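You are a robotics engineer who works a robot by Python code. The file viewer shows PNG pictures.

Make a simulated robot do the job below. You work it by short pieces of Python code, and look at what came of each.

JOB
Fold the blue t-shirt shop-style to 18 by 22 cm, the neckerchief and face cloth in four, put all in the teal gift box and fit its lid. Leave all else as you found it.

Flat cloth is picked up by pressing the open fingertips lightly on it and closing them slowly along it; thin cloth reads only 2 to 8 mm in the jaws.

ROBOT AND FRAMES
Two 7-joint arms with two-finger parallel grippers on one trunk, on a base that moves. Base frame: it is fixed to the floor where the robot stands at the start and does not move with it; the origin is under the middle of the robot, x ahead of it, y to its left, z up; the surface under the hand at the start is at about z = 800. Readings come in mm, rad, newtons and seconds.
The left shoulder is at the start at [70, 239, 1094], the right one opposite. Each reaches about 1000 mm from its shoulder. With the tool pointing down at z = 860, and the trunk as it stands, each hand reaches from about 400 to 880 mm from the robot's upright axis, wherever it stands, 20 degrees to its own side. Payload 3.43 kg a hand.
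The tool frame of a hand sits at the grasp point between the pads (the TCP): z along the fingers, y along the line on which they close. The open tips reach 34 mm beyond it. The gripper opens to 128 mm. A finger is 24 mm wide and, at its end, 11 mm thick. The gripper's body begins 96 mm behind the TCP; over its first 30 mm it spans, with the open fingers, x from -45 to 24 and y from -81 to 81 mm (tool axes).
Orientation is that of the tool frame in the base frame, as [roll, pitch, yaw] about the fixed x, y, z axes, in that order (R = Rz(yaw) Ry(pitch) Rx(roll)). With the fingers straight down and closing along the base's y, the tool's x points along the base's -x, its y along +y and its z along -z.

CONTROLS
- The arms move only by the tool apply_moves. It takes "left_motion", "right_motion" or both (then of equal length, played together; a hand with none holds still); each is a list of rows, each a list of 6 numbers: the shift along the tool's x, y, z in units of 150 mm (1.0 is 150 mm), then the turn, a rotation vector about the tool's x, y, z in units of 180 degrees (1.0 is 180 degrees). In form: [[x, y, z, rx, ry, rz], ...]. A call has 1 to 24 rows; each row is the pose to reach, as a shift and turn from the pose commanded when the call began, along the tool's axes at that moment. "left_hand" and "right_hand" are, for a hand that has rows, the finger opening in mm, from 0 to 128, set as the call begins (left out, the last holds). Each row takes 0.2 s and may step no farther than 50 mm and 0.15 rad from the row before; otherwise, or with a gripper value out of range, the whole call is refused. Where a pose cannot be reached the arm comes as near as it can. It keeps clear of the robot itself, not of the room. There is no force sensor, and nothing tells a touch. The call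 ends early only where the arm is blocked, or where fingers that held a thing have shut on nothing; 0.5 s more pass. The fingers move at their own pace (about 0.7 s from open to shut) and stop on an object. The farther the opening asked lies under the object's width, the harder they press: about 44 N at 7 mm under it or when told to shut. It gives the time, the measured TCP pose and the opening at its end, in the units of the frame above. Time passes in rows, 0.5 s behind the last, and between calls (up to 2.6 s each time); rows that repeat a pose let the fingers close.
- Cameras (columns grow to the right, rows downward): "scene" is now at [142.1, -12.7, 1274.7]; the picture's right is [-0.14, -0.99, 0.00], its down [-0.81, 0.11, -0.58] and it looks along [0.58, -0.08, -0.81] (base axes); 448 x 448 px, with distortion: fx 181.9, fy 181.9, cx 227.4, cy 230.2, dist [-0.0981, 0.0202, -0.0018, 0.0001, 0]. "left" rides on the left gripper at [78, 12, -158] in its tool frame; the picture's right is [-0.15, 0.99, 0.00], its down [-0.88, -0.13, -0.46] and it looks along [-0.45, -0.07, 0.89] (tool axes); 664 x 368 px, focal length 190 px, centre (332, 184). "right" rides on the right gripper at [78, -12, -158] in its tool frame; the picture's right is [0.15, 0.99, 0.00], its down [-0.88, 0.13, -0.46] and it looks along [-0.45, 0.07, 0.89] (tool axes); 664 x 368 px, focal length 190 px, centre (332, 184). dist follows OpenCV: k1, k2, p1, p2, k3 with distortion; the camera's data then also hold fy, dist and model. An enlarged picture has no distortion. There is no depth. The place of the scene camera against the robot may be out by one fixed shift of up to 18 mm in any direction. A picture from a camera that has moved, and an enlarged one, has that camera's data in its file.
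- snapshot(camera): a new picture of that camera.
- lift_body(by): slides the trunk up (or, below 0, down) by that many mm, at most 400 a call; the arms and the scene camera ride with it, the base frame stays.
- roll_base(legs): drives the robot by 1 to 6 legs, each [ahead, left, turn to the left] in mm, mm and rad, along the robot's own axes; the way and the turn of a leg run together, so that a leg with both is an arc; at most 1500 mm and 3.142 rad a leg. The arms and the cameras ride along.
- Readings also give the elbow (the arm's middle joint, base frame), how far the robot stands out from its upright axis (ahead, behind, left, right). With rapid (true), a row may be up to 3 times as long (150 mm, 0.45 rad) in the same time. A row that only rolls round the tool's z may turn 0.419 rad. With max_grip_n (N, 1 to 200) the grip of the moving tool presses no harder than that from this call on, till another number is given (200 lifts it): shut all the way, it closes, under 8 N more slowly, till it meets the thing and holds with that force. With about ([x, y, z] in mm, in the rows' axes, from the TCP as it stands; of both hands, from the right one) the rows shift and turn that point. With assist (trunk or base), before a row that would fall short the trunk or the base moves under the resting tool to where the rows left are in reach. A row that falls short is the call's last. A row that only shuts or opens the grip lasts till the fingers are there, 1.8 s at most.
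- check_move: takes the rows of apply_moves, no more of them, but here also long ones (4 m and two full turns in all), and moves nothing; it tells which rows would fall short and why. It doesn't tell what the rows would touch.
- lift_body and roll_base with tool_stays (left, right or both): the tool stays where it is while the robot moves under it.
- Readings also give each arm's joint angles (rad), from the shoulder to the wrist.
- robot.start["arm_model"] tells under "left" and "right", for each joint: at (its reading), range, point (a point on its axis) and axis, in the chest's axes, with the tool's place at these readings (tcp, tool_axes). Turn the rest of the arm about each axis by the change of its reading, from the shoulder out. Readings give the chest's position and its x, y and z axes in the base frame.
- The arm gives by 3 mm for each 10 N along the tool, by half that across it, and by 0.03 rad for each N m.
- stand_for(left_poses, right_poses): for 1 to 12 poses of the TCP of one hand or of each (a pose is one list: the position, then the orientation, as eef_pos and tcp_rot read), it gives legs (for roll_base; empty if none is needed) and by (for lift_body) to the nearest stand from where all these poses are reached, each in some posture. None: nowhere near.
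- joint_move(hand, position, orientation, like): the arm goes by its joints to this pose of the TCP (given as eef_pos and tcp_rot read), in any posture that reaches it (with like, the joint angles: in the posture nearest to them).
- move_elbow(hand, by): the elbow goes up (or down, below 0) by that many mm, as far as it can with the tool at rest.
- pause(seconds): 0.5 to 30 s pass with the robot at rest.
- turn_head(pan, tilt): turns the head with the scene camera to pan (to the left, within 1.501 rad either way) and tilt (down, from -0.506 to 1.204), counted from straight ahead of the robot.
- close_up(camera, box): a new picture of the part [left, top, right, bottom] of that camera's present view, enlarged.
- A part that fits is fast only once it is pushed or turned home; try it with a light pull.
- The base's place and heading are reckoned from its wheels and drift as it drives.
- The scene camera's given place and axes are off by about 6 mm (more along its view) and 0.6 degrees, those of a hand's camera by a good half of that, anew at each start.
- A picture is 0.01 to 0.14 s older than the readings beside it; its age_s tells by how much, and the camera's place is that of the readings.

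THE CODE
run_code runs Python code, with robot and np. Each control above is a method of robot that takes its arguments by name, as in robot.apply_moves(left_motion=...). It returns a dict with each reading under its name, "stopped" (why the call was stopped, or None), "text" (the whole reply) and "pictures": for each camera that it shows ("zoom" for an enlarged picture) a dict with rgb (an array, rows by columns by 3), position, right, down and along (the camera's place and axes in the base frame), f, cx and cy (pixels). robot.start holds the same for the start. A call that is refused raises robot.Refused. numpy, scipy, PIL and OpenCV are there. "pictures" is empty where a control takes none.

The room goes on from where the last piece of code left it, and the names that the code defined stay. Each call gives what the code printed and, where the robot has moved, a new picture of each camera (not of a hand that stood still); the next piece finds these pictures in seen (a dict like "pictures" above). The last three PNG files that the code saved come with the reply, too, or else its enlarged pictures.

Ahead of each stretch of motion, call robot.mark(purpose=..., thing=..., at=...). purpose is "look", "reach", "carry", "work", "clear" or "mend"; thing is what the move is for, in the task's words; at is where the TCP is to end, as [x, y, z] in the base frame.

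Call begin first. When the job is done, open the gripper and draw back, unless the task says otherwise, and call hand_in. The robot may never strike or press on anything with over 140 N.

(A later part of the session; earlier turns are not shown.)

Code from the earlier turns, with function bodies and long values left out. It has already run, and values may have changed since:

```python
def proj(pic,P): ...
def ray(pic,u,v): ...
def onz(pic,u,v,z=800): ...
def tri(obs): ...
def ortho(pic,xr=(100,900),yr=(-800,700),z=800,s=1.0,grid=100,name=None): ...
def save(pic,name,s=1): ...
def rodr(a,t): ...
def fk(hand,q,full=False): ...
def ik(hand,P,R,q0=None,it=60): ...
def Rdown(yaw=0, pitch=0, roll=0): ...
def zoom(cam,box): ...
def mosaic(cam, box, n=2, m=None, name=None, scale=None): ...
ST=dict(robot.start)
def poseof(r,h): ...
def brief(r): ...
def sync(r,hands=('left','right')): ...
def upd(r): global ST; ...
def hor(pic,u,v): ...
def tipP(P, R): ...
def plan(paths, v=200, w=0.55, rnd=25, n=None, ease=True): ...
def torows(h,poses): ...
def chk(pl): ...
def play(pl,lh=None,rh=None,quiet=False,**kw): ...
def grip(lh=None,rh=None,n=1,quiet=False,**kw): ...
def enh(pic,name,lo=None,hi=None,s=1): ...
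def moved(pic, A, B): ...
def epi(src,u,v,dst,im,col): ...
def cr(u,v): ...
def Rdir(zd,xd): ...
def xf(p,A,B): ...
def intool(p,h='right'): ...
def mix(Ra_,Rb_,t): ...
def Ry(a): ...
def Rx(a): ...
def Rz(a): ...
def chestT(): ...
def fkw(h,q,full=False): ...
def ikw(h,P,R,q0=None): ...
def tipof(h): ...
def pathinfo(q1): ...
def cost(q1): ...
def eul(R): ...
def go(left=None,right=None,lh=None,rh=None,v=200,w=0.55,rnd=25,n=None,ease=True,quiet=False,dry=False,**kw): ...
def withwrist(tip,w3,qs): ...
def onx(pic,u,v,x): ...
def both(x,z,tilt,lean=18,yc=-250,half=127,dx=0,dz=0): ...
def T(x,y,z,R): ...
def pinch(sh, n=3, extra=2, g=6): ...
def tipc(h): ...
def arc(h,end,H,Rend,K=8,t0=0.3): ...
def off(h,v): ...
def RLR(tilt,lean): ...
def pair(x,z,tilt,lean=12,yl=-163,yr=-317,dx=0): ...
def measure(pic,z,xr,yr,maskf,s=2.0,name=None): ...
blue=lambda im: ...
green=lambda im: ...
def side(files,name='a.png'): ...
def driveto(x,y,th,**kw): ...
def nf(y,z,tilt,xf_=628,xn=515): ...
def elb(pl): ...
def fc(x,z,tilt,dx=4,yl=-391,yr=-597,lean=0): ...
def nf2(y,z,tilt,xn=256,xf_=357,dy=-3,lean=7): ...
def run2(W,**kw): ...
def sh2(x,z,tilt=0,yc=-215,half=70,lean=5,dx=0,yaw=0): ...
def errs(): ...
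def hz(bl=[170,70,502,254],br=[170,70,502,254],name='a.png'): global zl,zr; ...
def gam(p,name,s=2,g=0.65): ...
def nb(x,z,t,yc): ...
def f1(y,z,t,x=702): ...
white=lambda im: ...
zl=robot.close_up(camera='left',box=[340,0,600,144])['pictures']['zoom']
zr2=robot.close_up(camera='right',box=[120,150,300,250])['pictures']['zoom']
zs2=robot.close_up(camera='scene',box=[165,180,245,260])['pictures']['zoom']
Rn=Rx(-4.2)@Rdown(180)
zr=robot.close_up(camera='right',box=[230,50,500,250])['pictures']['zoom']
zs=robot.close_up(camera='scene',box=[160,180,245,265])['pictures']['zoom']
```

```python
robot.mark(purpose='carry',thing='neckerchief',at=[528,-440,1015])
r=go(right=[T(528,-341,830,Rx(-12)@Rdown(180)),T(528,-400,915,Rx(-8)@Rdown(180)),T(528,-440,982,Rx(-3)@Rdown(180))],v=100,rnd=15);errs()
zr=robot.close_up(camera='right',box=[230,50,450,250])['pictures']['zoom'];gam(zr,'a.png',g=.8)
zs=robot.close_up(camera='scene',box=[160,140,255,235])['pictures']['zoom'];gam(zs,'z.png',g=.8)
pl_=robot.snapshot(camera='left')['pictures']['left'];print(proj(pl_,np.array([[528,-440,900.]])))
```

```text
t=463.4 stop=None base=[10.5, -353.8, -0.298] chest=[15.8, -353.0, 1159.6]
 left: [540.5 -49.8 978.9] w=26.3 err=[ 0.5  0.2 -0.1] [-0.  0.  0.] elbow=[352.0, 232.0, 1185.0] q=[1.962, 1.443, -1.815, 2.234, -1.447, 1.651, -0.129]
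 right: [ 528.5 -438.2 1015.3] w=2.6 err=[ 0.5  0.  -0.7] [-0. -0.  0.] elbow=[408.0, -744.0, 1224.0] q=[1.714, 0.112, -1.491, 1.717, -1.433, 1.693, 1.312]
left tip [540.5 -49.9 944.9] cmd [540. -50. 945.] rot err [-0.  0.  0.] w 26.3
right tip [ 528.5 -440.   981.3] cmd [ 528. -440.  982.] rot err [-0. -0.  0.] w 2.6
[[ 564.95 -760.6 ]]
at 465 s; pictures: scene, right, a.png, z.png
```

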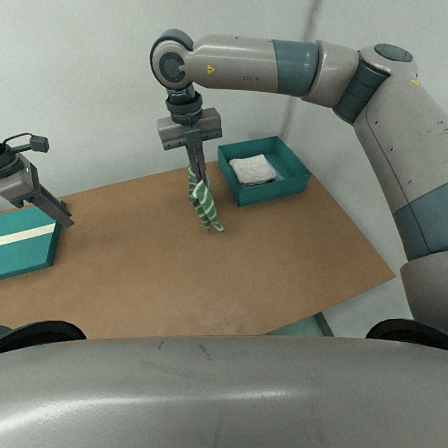

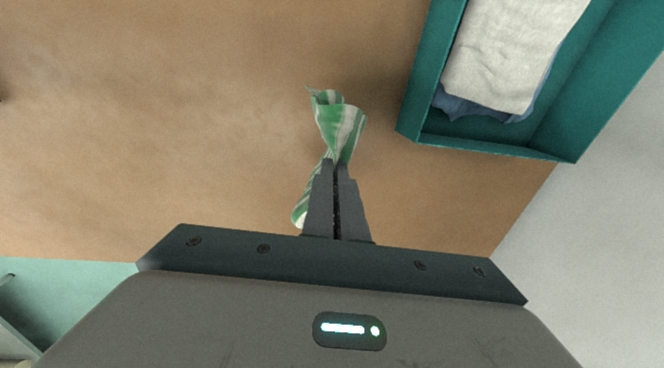

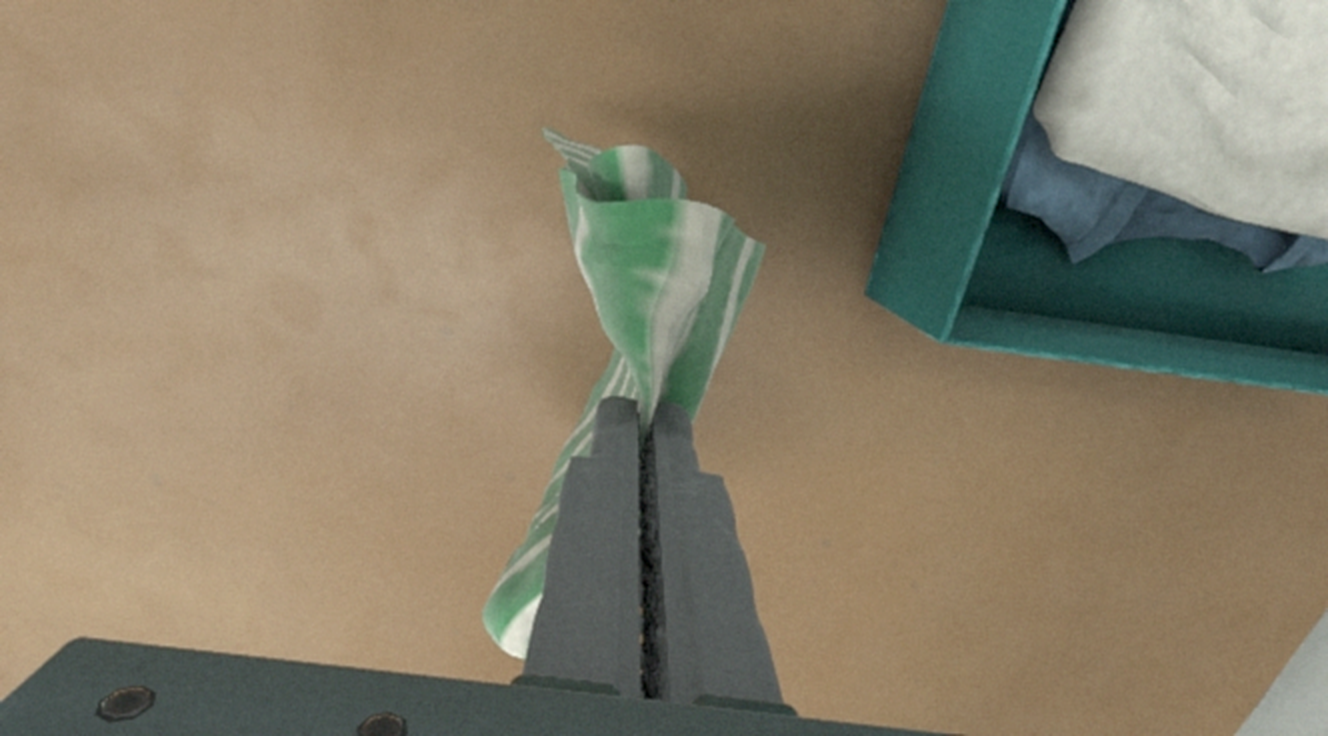

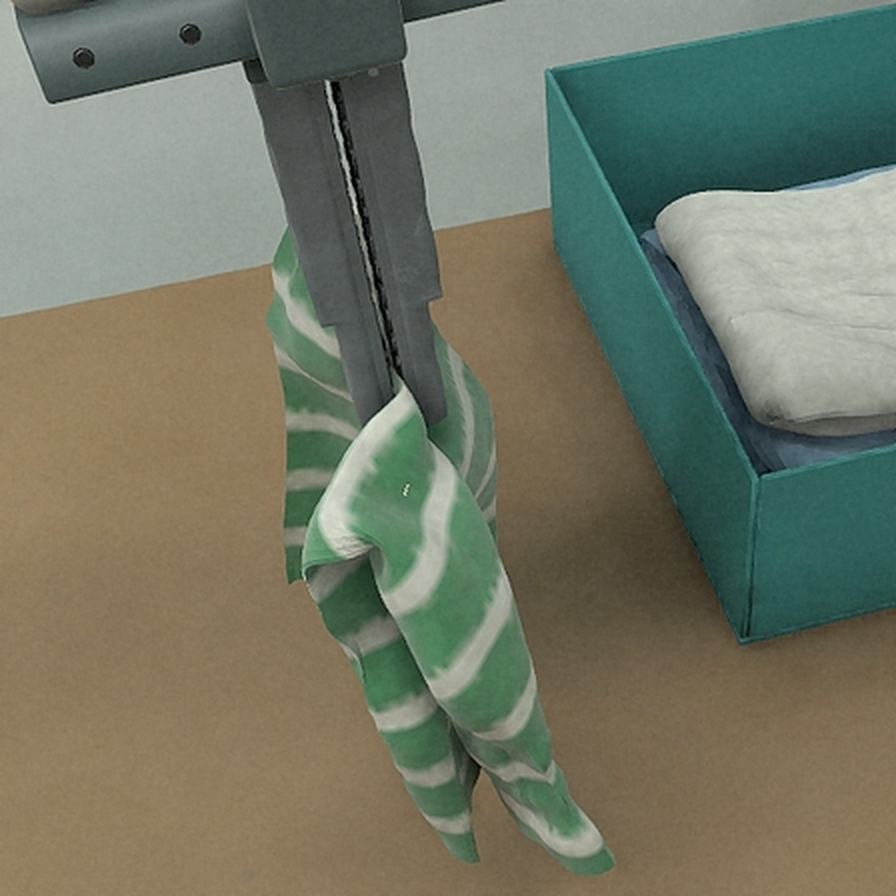

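```python
print('L4',tri([(zr,545/2,130/2),(zs,290/2,582/2)]))
robot.mark(purpose='carry',thing='neckerchief',at=[695,-750,1090])
Rc=Rx(-3)@Rdown(180)
r=go(right=[T(590,-480,1066,Rc),T(670,-620,1068,Rc),T(695,-750,1056,Rc)],v=160,rnd=25)
zr=robot.close_up(camera='right',box=[230,50,450,250])['pictures']['zoom'];gam(zr,'a.png',g=.8)
zs=robot.close_up(camera='scene',box=[225,90,325,190])['pictures']['zoom'];gam(zs,'z.png',g=.8)
```

```text
L4 (array([ 602.6 , -395.57,  844.57]), [2.5, 2.5])
t=468.3 stop=None base=[10.5, -353.8, -0.298] chest=[16.0, -353.8, 1159.1]
 left: [540.5 -49.7 978.8] w=26.3 err=[ 0.5  0.3 -0.2] [-0.  0.  0.] elbow=[351.0, 232.0, 1184.0] q=[1.963, 1.447, -1.815, 2.234, -1.445, 1.653, -0.131]
 right: [ 696.4 -748.4 1089.4] w=2.6 err=[ 1.4 -0.2 -0.6] [-0. -0.  0.] elbow=[369.0, -813.0, 1260.0] q=[1.812, 0.293, -1.576, 0.913, -1.478, 1.775, 0.318]
at 468 s; pictures: scene, right, a.png, z.png
```

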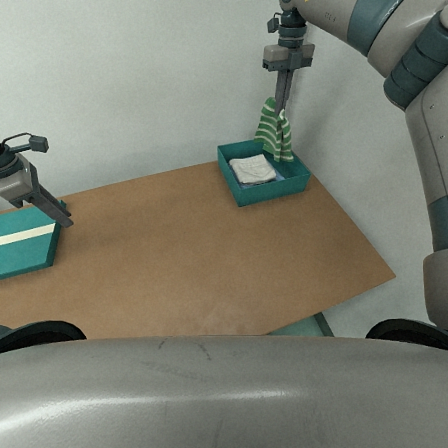

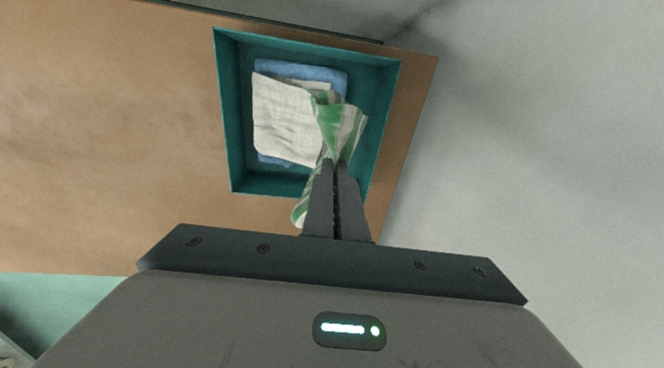

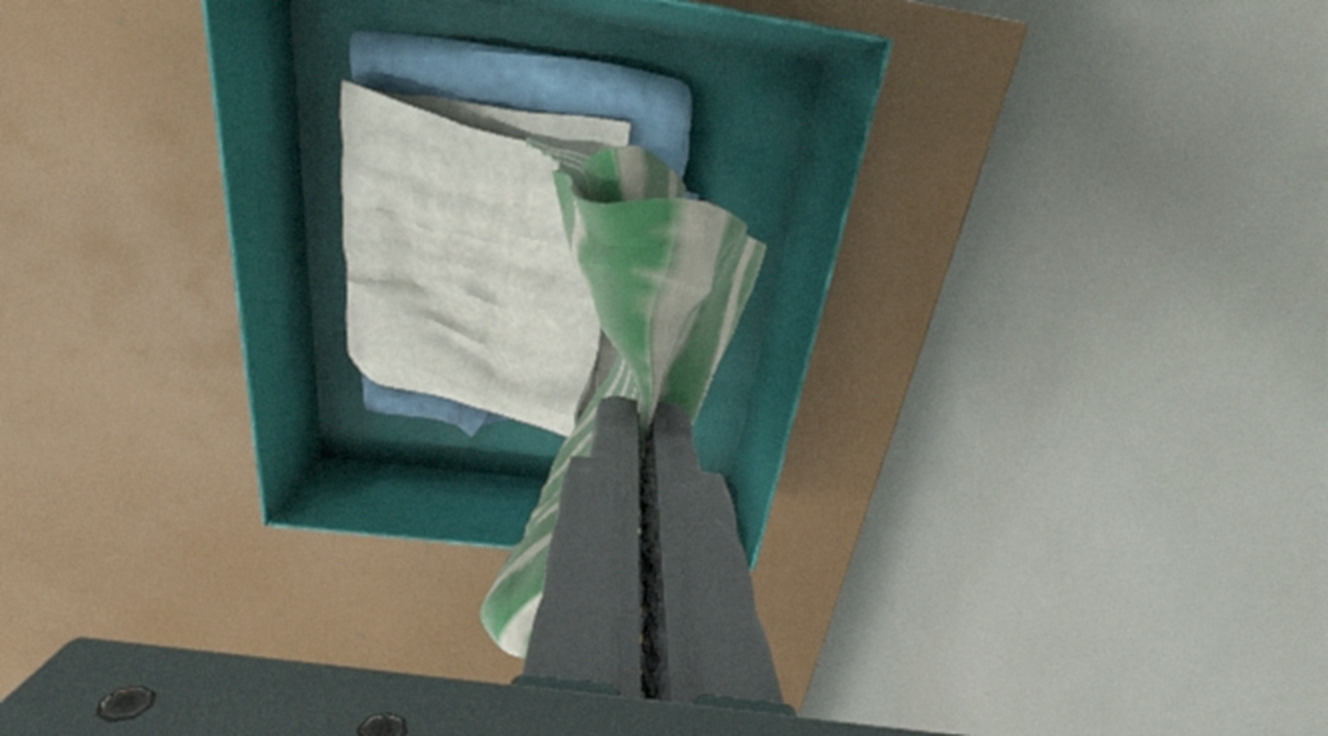

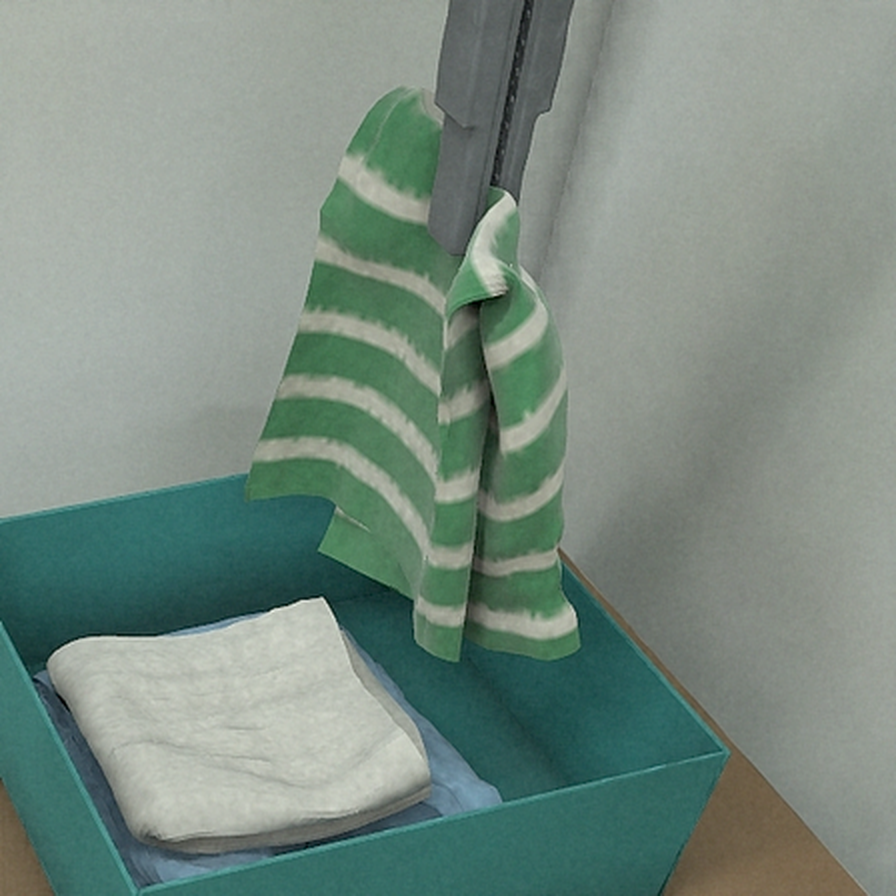

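```python
robot.mark(purpose='carry',thing='neckerchief',at=[697,-634,1070])
r=go(right=[f1(-622,1040,22,697)],v=120);errs()
zr=robot.close_up(camera='right',box=[200,50,420,250])['pictures']['zoom'];gam(zr,'a.png',g=.8)
zs=robot.close_up(camera='scene',box=[200,95,300,195])['pictures']['zoom'];gam(zs,'z.png',g=.8)
```

```text
t=470.2 stop=None base=[10.5, -353.8, -0.298] chest=[16.1, -353.8, 1159.1]
 left: [540.5 -49.9 978.9] w=26.3 err=[ 0.5  0.1 -0.1] [-0. -0.  0.] elbow=[351.0, 232.0, 1185.0] q=[1.963, 1.447, -1.815, 2.234, -1.445, 1.653, -0.129]
 right: [ 698.4 -635.2 1071.1] w=2.6 err=[ 1.4 -0.5 -0.4] [-0. -0.  0.] elbow=[377.0, -816.1, 1214.0] q=[1.686, 0.293, -1.386, 0.97, -1.251, 1.653, 0.436]
left tip [540.5 -50.  944.9] cmd [540. -50. 945.] rot err [-0. -0.  0.] w 26.3
right tip [ 698.5 -622.5 1039.6] cmd [ 697. -622. 1040.] rot err [-0. -0.  0.] w 2.6
at 471 s; pictures: scene, right, a.png, z.png
```

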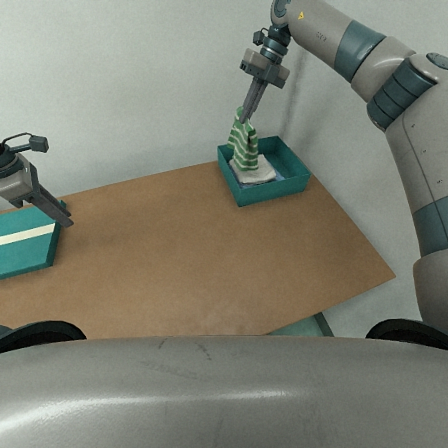

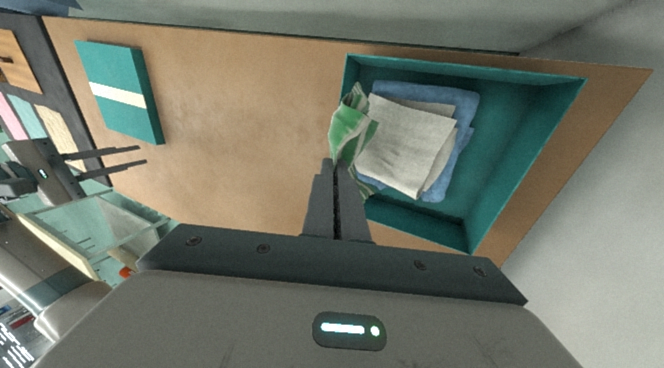

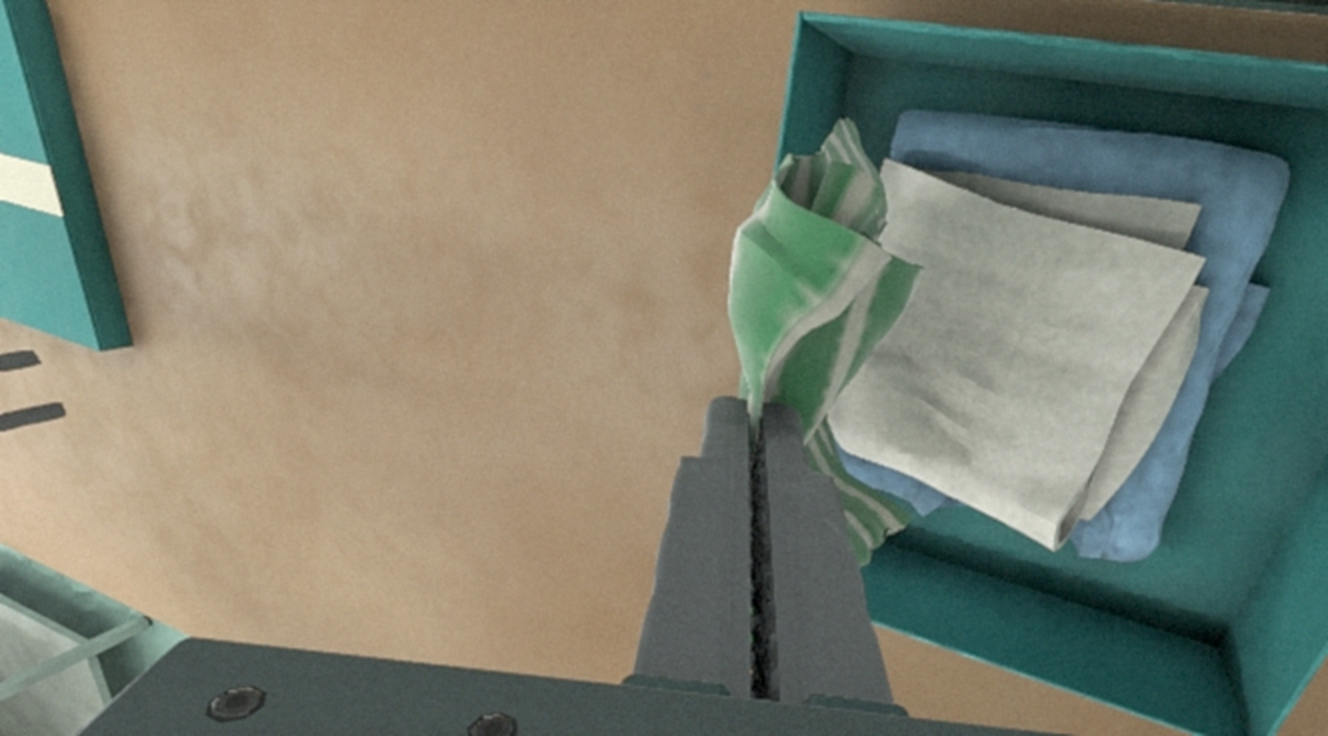

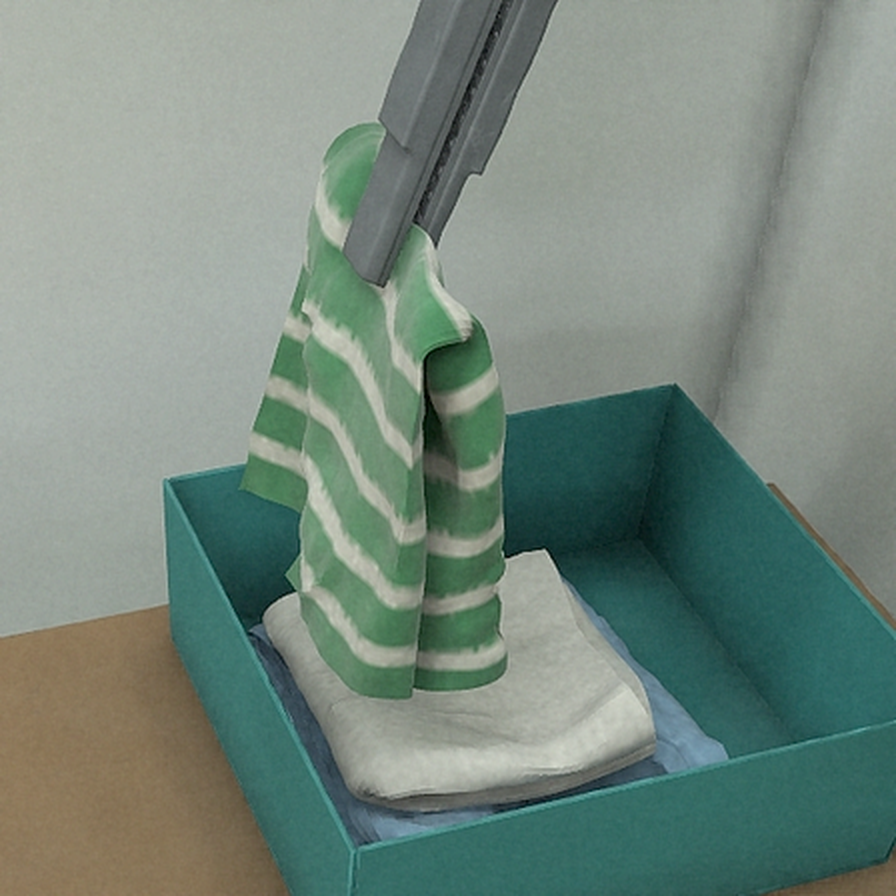

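```python
W=[f1(-545,1058,22,697),f1(-530,1015,22,697),f1(-610,1000,22,697),f1(-690,968,22,697),f1(-735,925,23,697),f1(-752,892,24,697),f1(-757,875,24,697)]
pl=go(right=W,v=130,rnd=12,dry=True)
robot.mark(purpose='carry',thing='neckerchief',at=[697,-771,906])
r=go(right=W,v=130,rnd=12);errs()
zr=robot.close_up(camera='right',box=[150,50,420,250])['pictures']['zoom'];gam(zr,'a.png',g=.8)
zs=robot.close_up(camera='scene',box=[210,120,315,225])['pictures']['zoom'];gam(zs,'z.png',g=.8)
```

```text
18 rows every row is in reach
t=474.7 stop=None base=[10.5, -353.8, -0.298] chest=[16.0, -354.2, 1159.1]
 left: [540.4 -49.8 978.9] w=26.3 err=[ 0.4  0.2 -0.1] [-0. -0.  0.] elbow=[351.0, 232.0, 1184.0] q=[1.963, 1.447, -1.815, 2.234, -1.445, 1.653, -0.131]
 right: [ 698.1 -771.4  905.9] w=2.6 err=[ 1.1 -0.6 -0.2] [-0.01 -0.    0.  ] elbow=[356.0, -852.0, 1124.0] q=[1.471, 0.393, -1.408, 0.754, -1.311, 1.564, 0.051]
left tip [540.4 -49.9 944.9] cmd [540. -50. 945.] rot err [-0. -0.  0.] w 26.3
right tip [ 698.  -757.7  874.8] cmd [ 697. -757.  875.] rot err [-0.01 -0.    0.  ] w 2.6
at 475 s; pictures: scene, right, a.png, z.png
```

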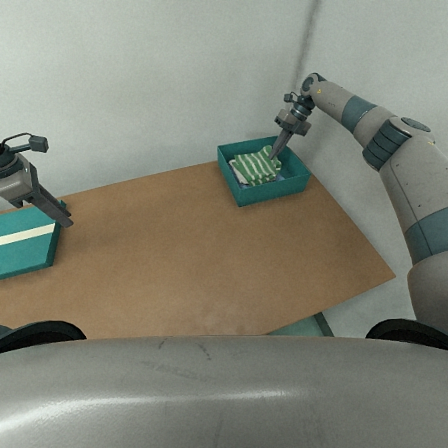

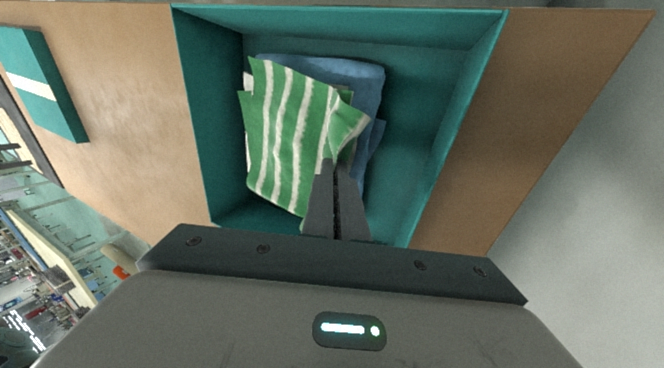

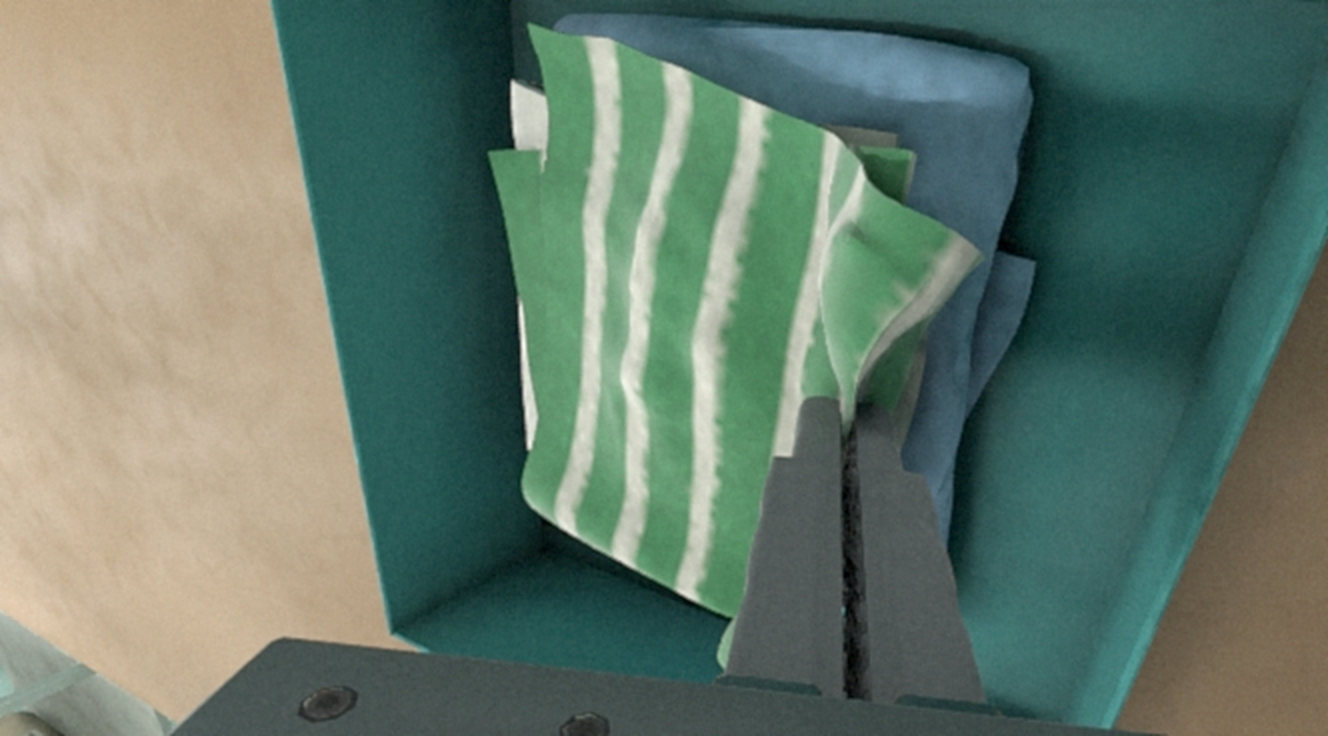

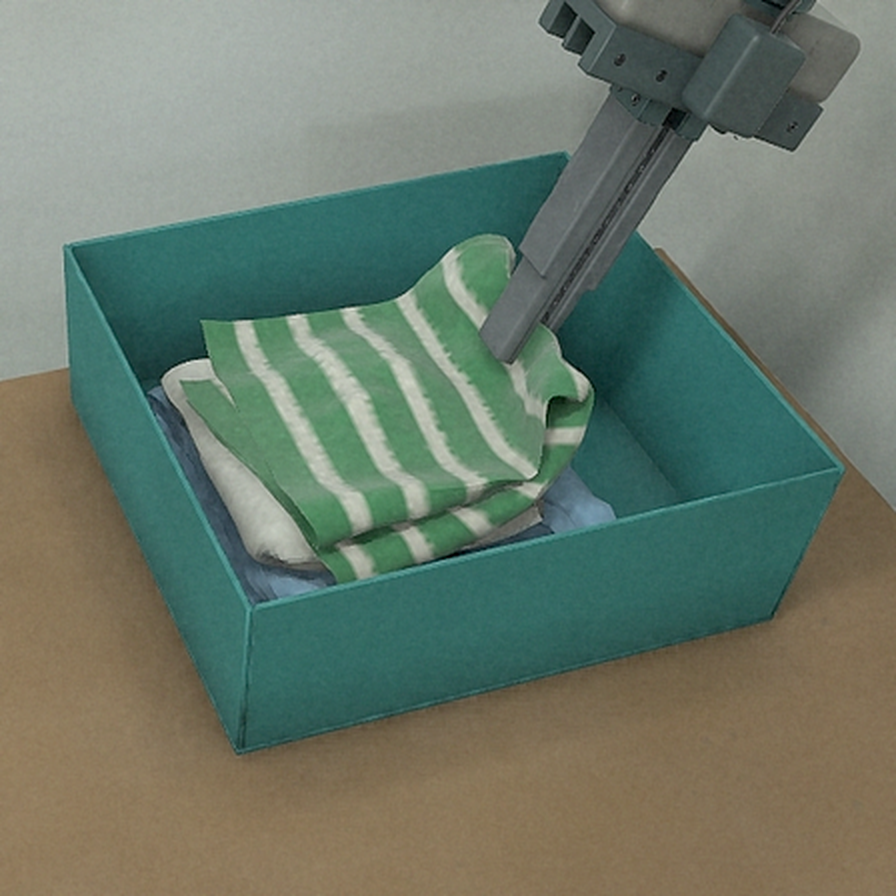

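```python
robot.mark(purpose='clear',thing='neckerchief',at=[690,-745,1000])
r=go(right=[f1(-760,875,24,697)],n=2,rh=30,quiet=True)
r=go(right=[f1(-786,884,22,697),f1(-796,925,17,697),f1(-750,965,3,685)],v=120,rnd=10);errs()
pr=robot.snapshot(camera='right')['pictures']['right']
zr=robot.close_up(camera='right',box=[170,30,440,230])['pictures']['zoom'];gam(zr,'a.png',g=.8)
zs=robot.close_up(camera='scene',box=[210,120,315,225])['pictures']['zoom'];gam(zs,'z.png',g=.8)
ortho(zr,(540,840),(-850,-560),868,2.4,50,'o.png')
```

```text
t=478.7 stop=None base=[10.5, -353.8, -0.298] chest=[16.0, -353.8, 1159.1]
 left: [540.5 -49.8 978.8] w=26.3 err=[ 0.5  0.2 -0.2] [-0.  0.  0.] elbow=[351.0, 232.0, 1185.0] q=[1.963, 1.447, -1.815, 2.234, -1.445, 1.653, -0.131]
 right: [ 686.1 -752.1  998.5] w=29.6 err=[ 1.1 -0.3 -0.5] [-0. -0.  0.] elbow=[356.0, -851.0, 1200.0] q=[1.667, 0.391, -1.534, 1.047, -1.485, 1.655, 0.361]
left tip [540.5 -49.9 944.8] cmd [540. -50. 945.] rot err [-0.  0.  0.] w 26.3
right tip [ 686.2 -750.4  964.5] cmd [ 685. -750.  965.] rot err [-0. -0.  0.] w 29.6
at 479 s; pictures: scene, right, a.png, z.png, o.png
```

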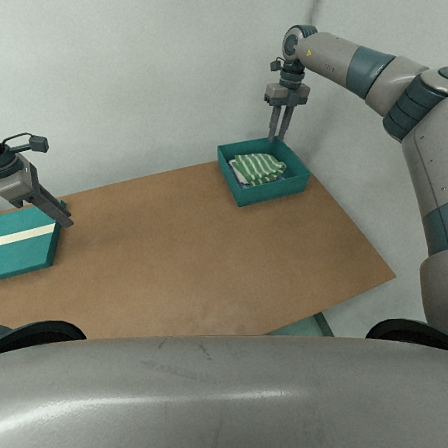

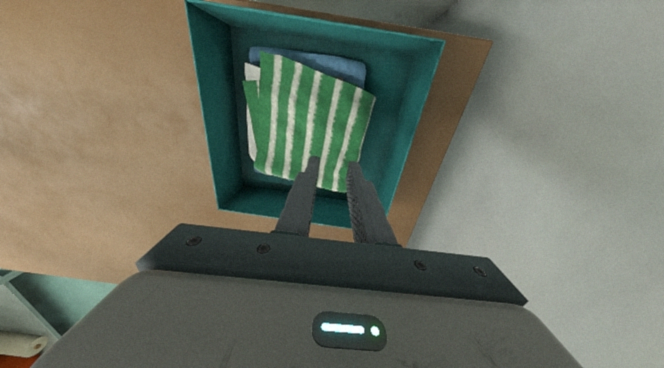

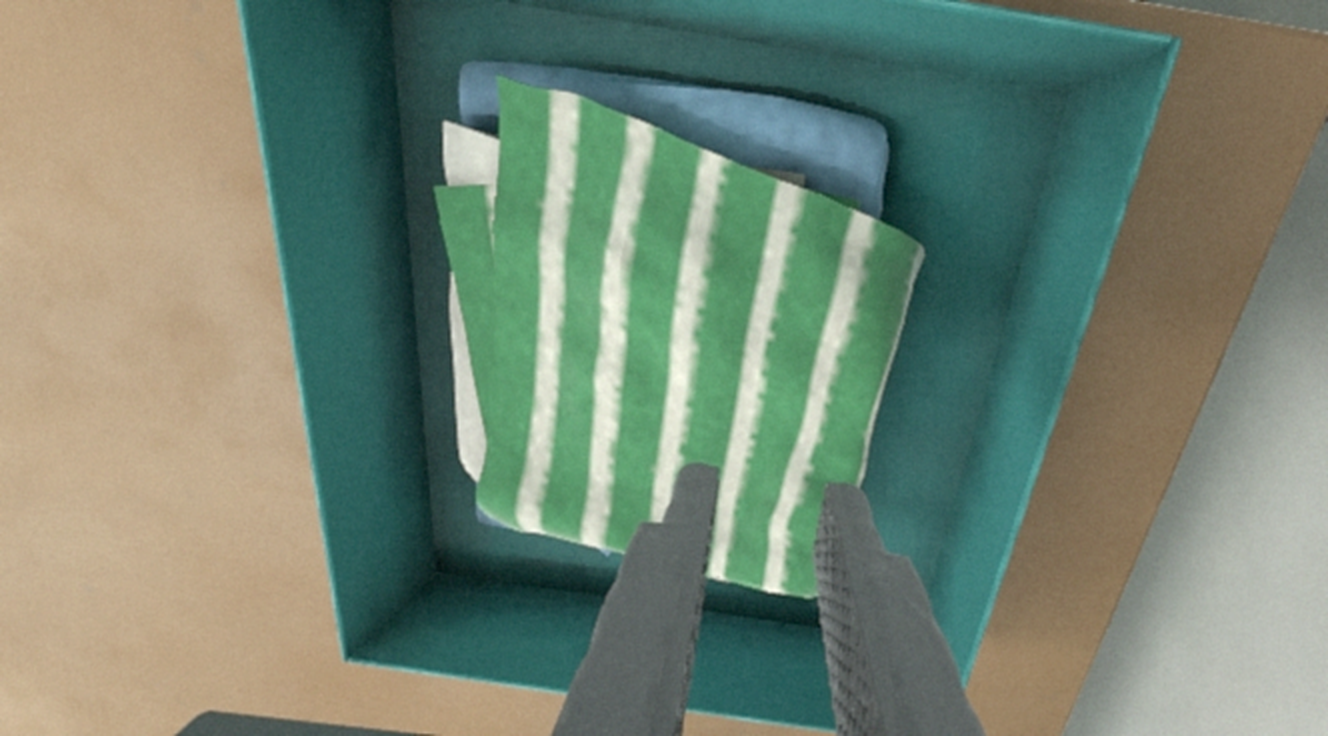

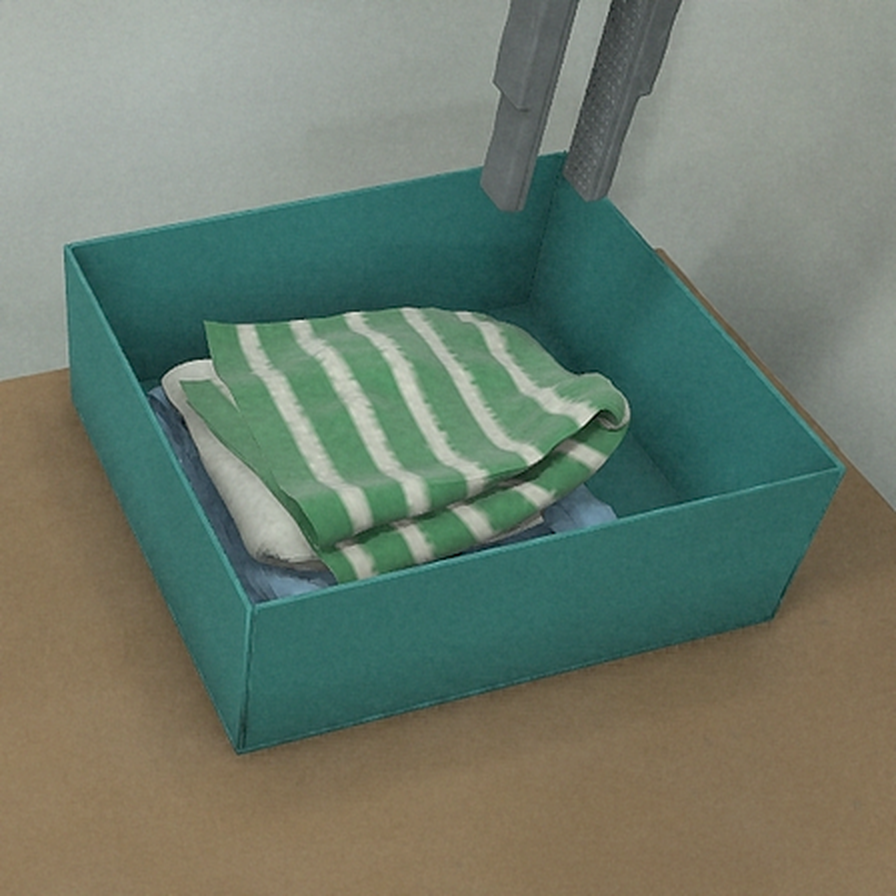

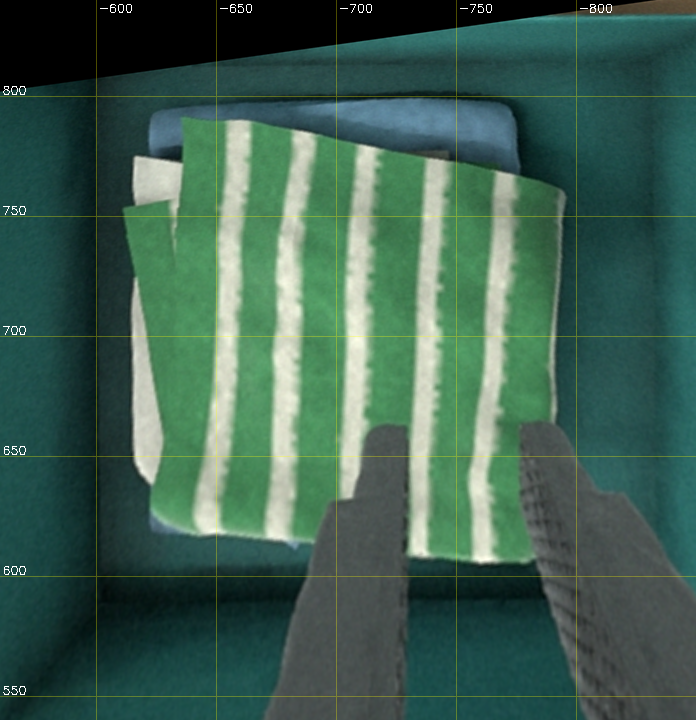

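```python
print('L4 corner',tri([(zr,499/2,77/2),(zs,203/2,320/2)]))
print('L3 corner',tri([(zr,434/2,186/2),(zs,181/2,382/2)]))
print('tube corner',tri([(zr,478/2,497/2),(zs,308/2,505/2)]))
print('stripe1 near',tri([(zr,530/2,520/2),(zs,357/2,510/2)]))
print('stripe3 far',tri([(zr,715/2,155/2),(zs,352/2,312/2)]))
print('stripe5 near',tri([(zr,773/2,590/2),(zs,590/2,412/2)]))
print('rim near-left',tri([(zr,343/2,660/2),(zs,251/2,604/2)]),'far-right',tri([(zr,1180/2,38/2),(zs,568/2,152/2)]))
print(ST['trunk travel left (down, up)'],ST['head pan, tilt'])
```

```text
L4 corner (array([ 793.67, -629.51,  857.3 ]), [3.1, 3.1])
L3 corner (array([ 753.83, -603.2 ,  854.02]), [1.8, 1.8])
tube corner (array([ 631.99, -624.18,  870.48]), [0.6, 0.6])
stripe1 near (array([ 624.  , -646.29,  868.41]), [1.2, 1.2])
stripe3 far (array([ 780.98, -709.66,  854.9 ]), [3.3, 3.3])
stripe5 near (array([ 623.99, -758.69,  897.6 ]), [2.3, 2.3])
rim near-left (array([ 552.84, -568.43,  897.71]), [2.5, 2.5]) far-right (array([ 828.67, -849.08,  894.05]), [2.8, 2.8])
[-640.0, 300.0] [0.0, 0.998]
at 479 s; pictures: none, as the robot has not moved
```

```python
robot.mark(purpose='look',thing='lid',at=[540,-50,979])
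r=robot.turn_head(pan=0.62,tilt=0.9);upd(r)
s=robot.snapshot(camera='scene')['pictures']['scene']
C=np.array([[511,100,800],[800,100,828],[800,392,828],[511,392,800.]])
uv=proj(s,C);print(uv)
c=uv.mean(0);b=[int(c[0]-70),int(c[1]-70),int(c[0]+70),int(c[1]+70)]
zs=robot.close_up(camera='scene',box=b)['pictures']['zoom'];gam(zs,'z.png',g=.8)
ortho(s,(400,900),(0,700),828,1.6,50,'o.png')
```

```text
[[152.35 219.87]
 [183.49 173.68]
 [134.82 164.69]
 [ 98.81 204.91]]
at 480 s; pictures: scene, z.png, o.png
```

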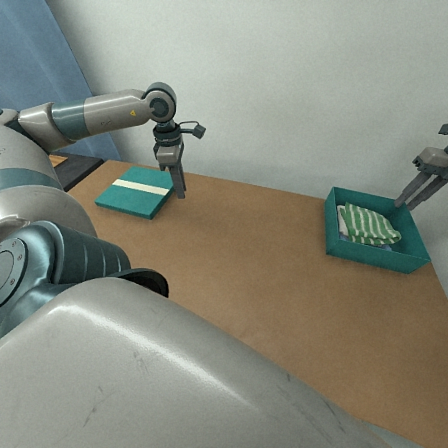

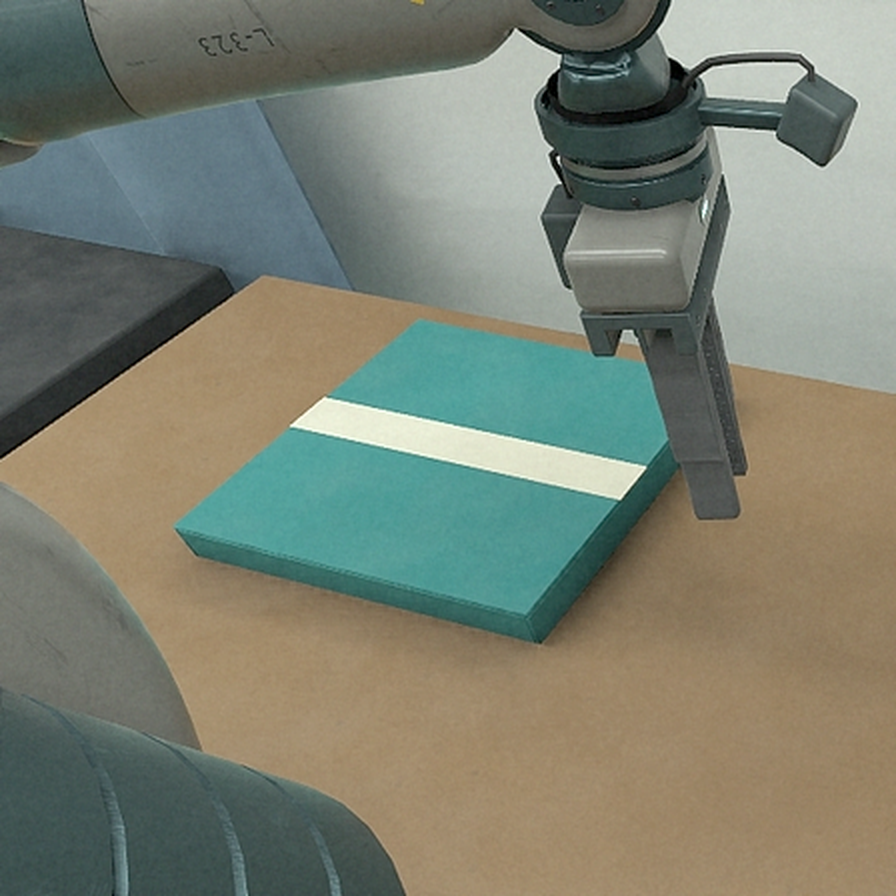

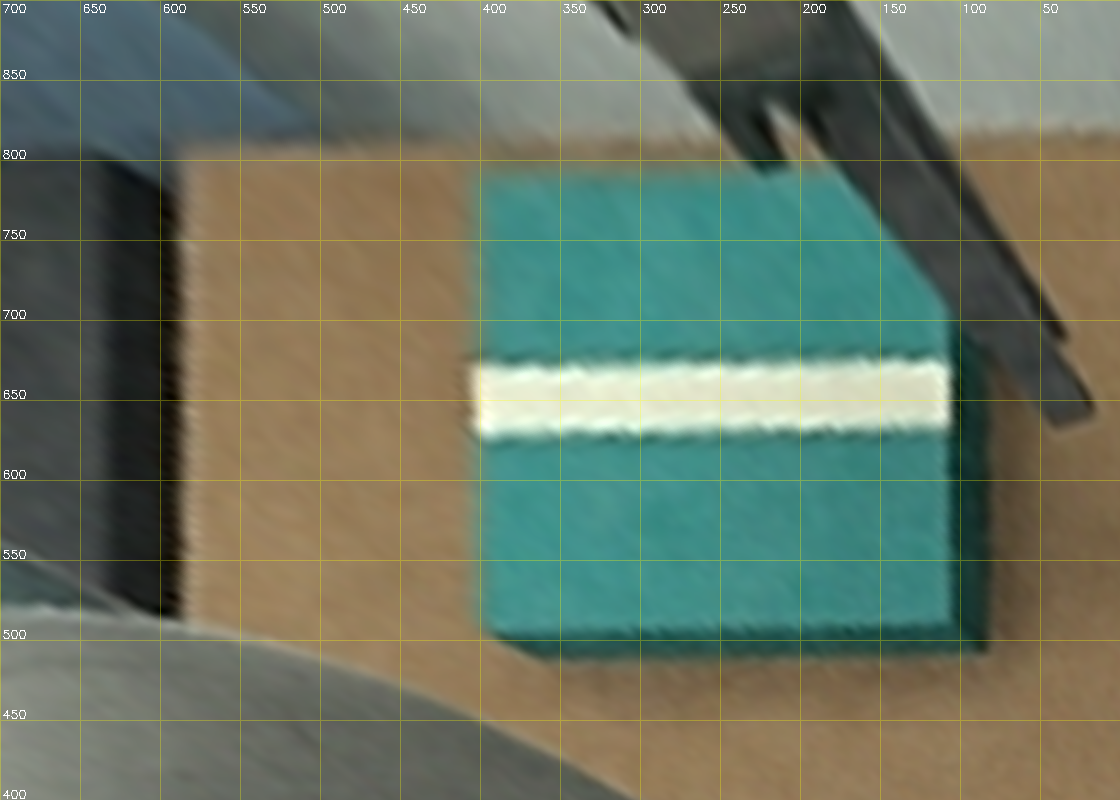

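```python
RL=Rdown(270);RR=Rdown(90)
L=[T(580,110,925,Rx(3)@Rdown(165)),T(620,280,895,Rx(7)@Rdown(220)),T(648,432,862,Rx(12)@Rdown(270))]
R_=[T(686,-660,965,Rdown(150)),T(686,-570,955,Rdown(120)),T(686,-522,915,RR)]
pl=go(left=L,right=R_,w=0.68,dry=True)
robot.mark(purpose='reach',thing='lid',at=[648,425,895])
r=go(left=L,right=R_,w=0.68,lh=120,rh=120)
pl_=robot.snapshot(camera='left')['pictures']['left']
zl=robot.close_up(camera='left',box=[150,100,520,305])['pictures']['zoom'];gam(zl,'a.png',g=.8)
ortho(pl_,(450,850),(200,520),828,2,50,'o.png')
```

```text
23 rows every row is in reach
t=486.1 stop=None base=[10.5, -353.8, -0.298] chest=[16.3, -352.1, 1159.0]
 left: [648.  424.9 895.2] w=119.9 err=[ 0.  -0.  -0.1] [ 0.   -0.   -0.01] elbow=[332.0, 243.0, 1160.0] q=[1.74, 1.506, -1.871, 0.908, -1.682, 1.407, 1.292]
 right: [ 686.9 -522.1  948.6] w=120.2 err=[ 0.9 -0.1 -0.4] [-0. -0. -0.] elbow=[416.0, -733.0, 1191.0] q=[1.649, 0.082, -1.634, 1.15, -1.482, 1.548, 2.337]
at 486 s; pictures: scene, right, left, a.png, o.png
```

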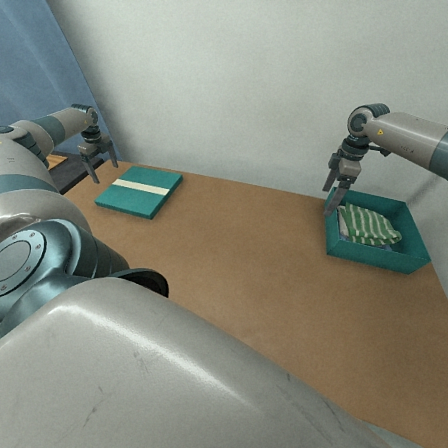

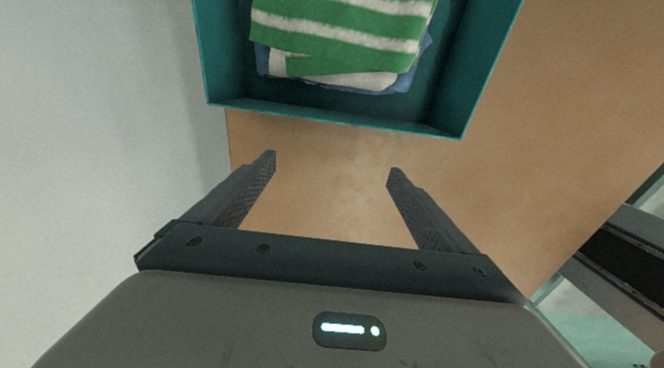

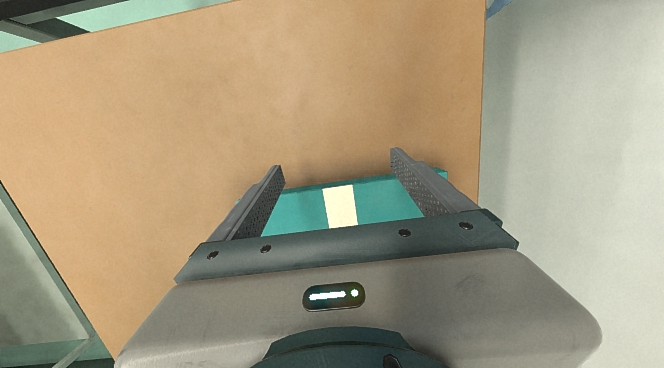

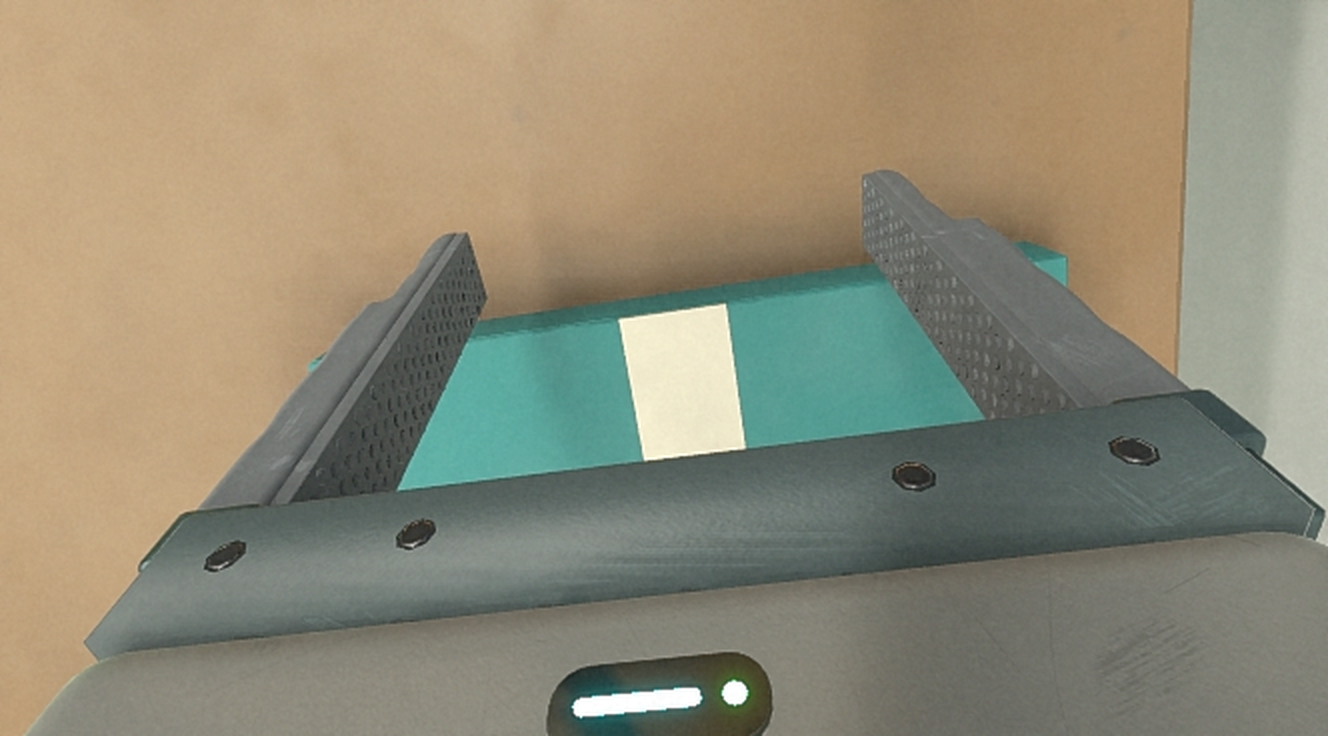

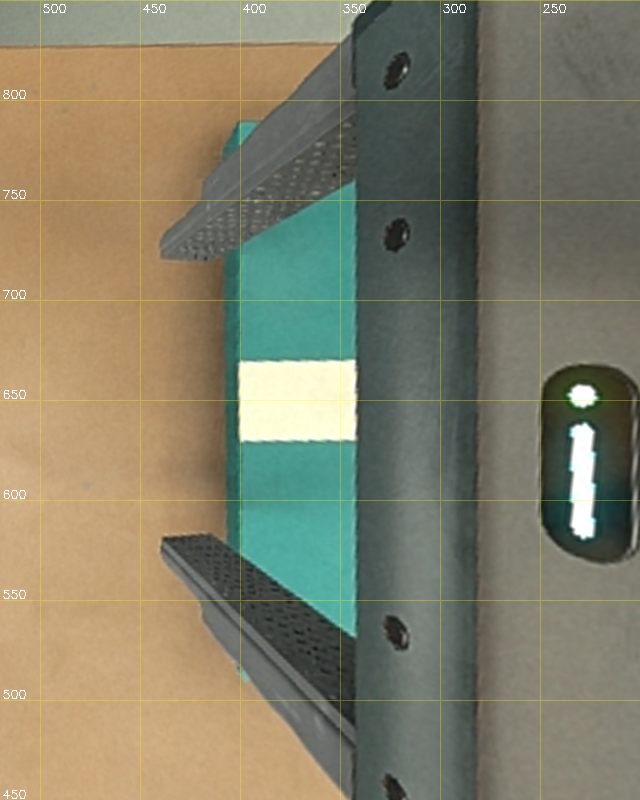

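```python
robot.mark(purpose='reach',thing='lid',at=[646,418,840])
r=go(left=[T(646,425,807,Rx(12)@RL)],right=[T(686,-522,840,RR)],lh=80,rh=80,v=120,quiet=True)
robot.mark(purpose='carry',thing='lid',at=[686,-192,840])
L=[T(647,385,806.5,Rx(9)@RL),T(653,280,806,Rx(3)@RL),T(662,150,806,RL),T(686,-192,806,RL)]
R_=[T(686,-522,835,RR),T(686,-522,825,RR),T(686,-522,815,RR),T(686,-522,806,RR)]
r=go(left=L,right=R_,v=170,rnd=20)
r=robot.turn_head(pan=0.0,tilt=0.9);upd(r)
s=robot.snapshot(camera='scene')['pictures']['scene']
hz([110,80,560,330],[110,80,560,330])
ortho(s,(480,900),(-900,-150),828,1.6,50,'o.png')
```

```text
t=493.7 stop=None base=[10.5, -353.9, -0.298] chest=[17.0, -353.8, 1158.3]
 left: [ 686.8 -191.6  839.7] w=79.9 err=[ 0.8  0.4 -0.3] [-0.  0.  0.] elbow=[510.0, 87.0, 1164.0] q=[1.625, 0.948, -1.866, 1.766, -1.592, 1.316, 2.69]
 right: [ 686.9 -522.1  839.7] w=80.3 err=[ 0.9 -0.1 -0.3] [-0.   -0.01 -0.  ] elbow=[417.0, -728.0, 1129.0] q=[1.51, 0.07, -1.7, 1.131, -1.578, 1.419, 2.339]
at 495 s; pictures: scene, right, left, a.png, o.png
```

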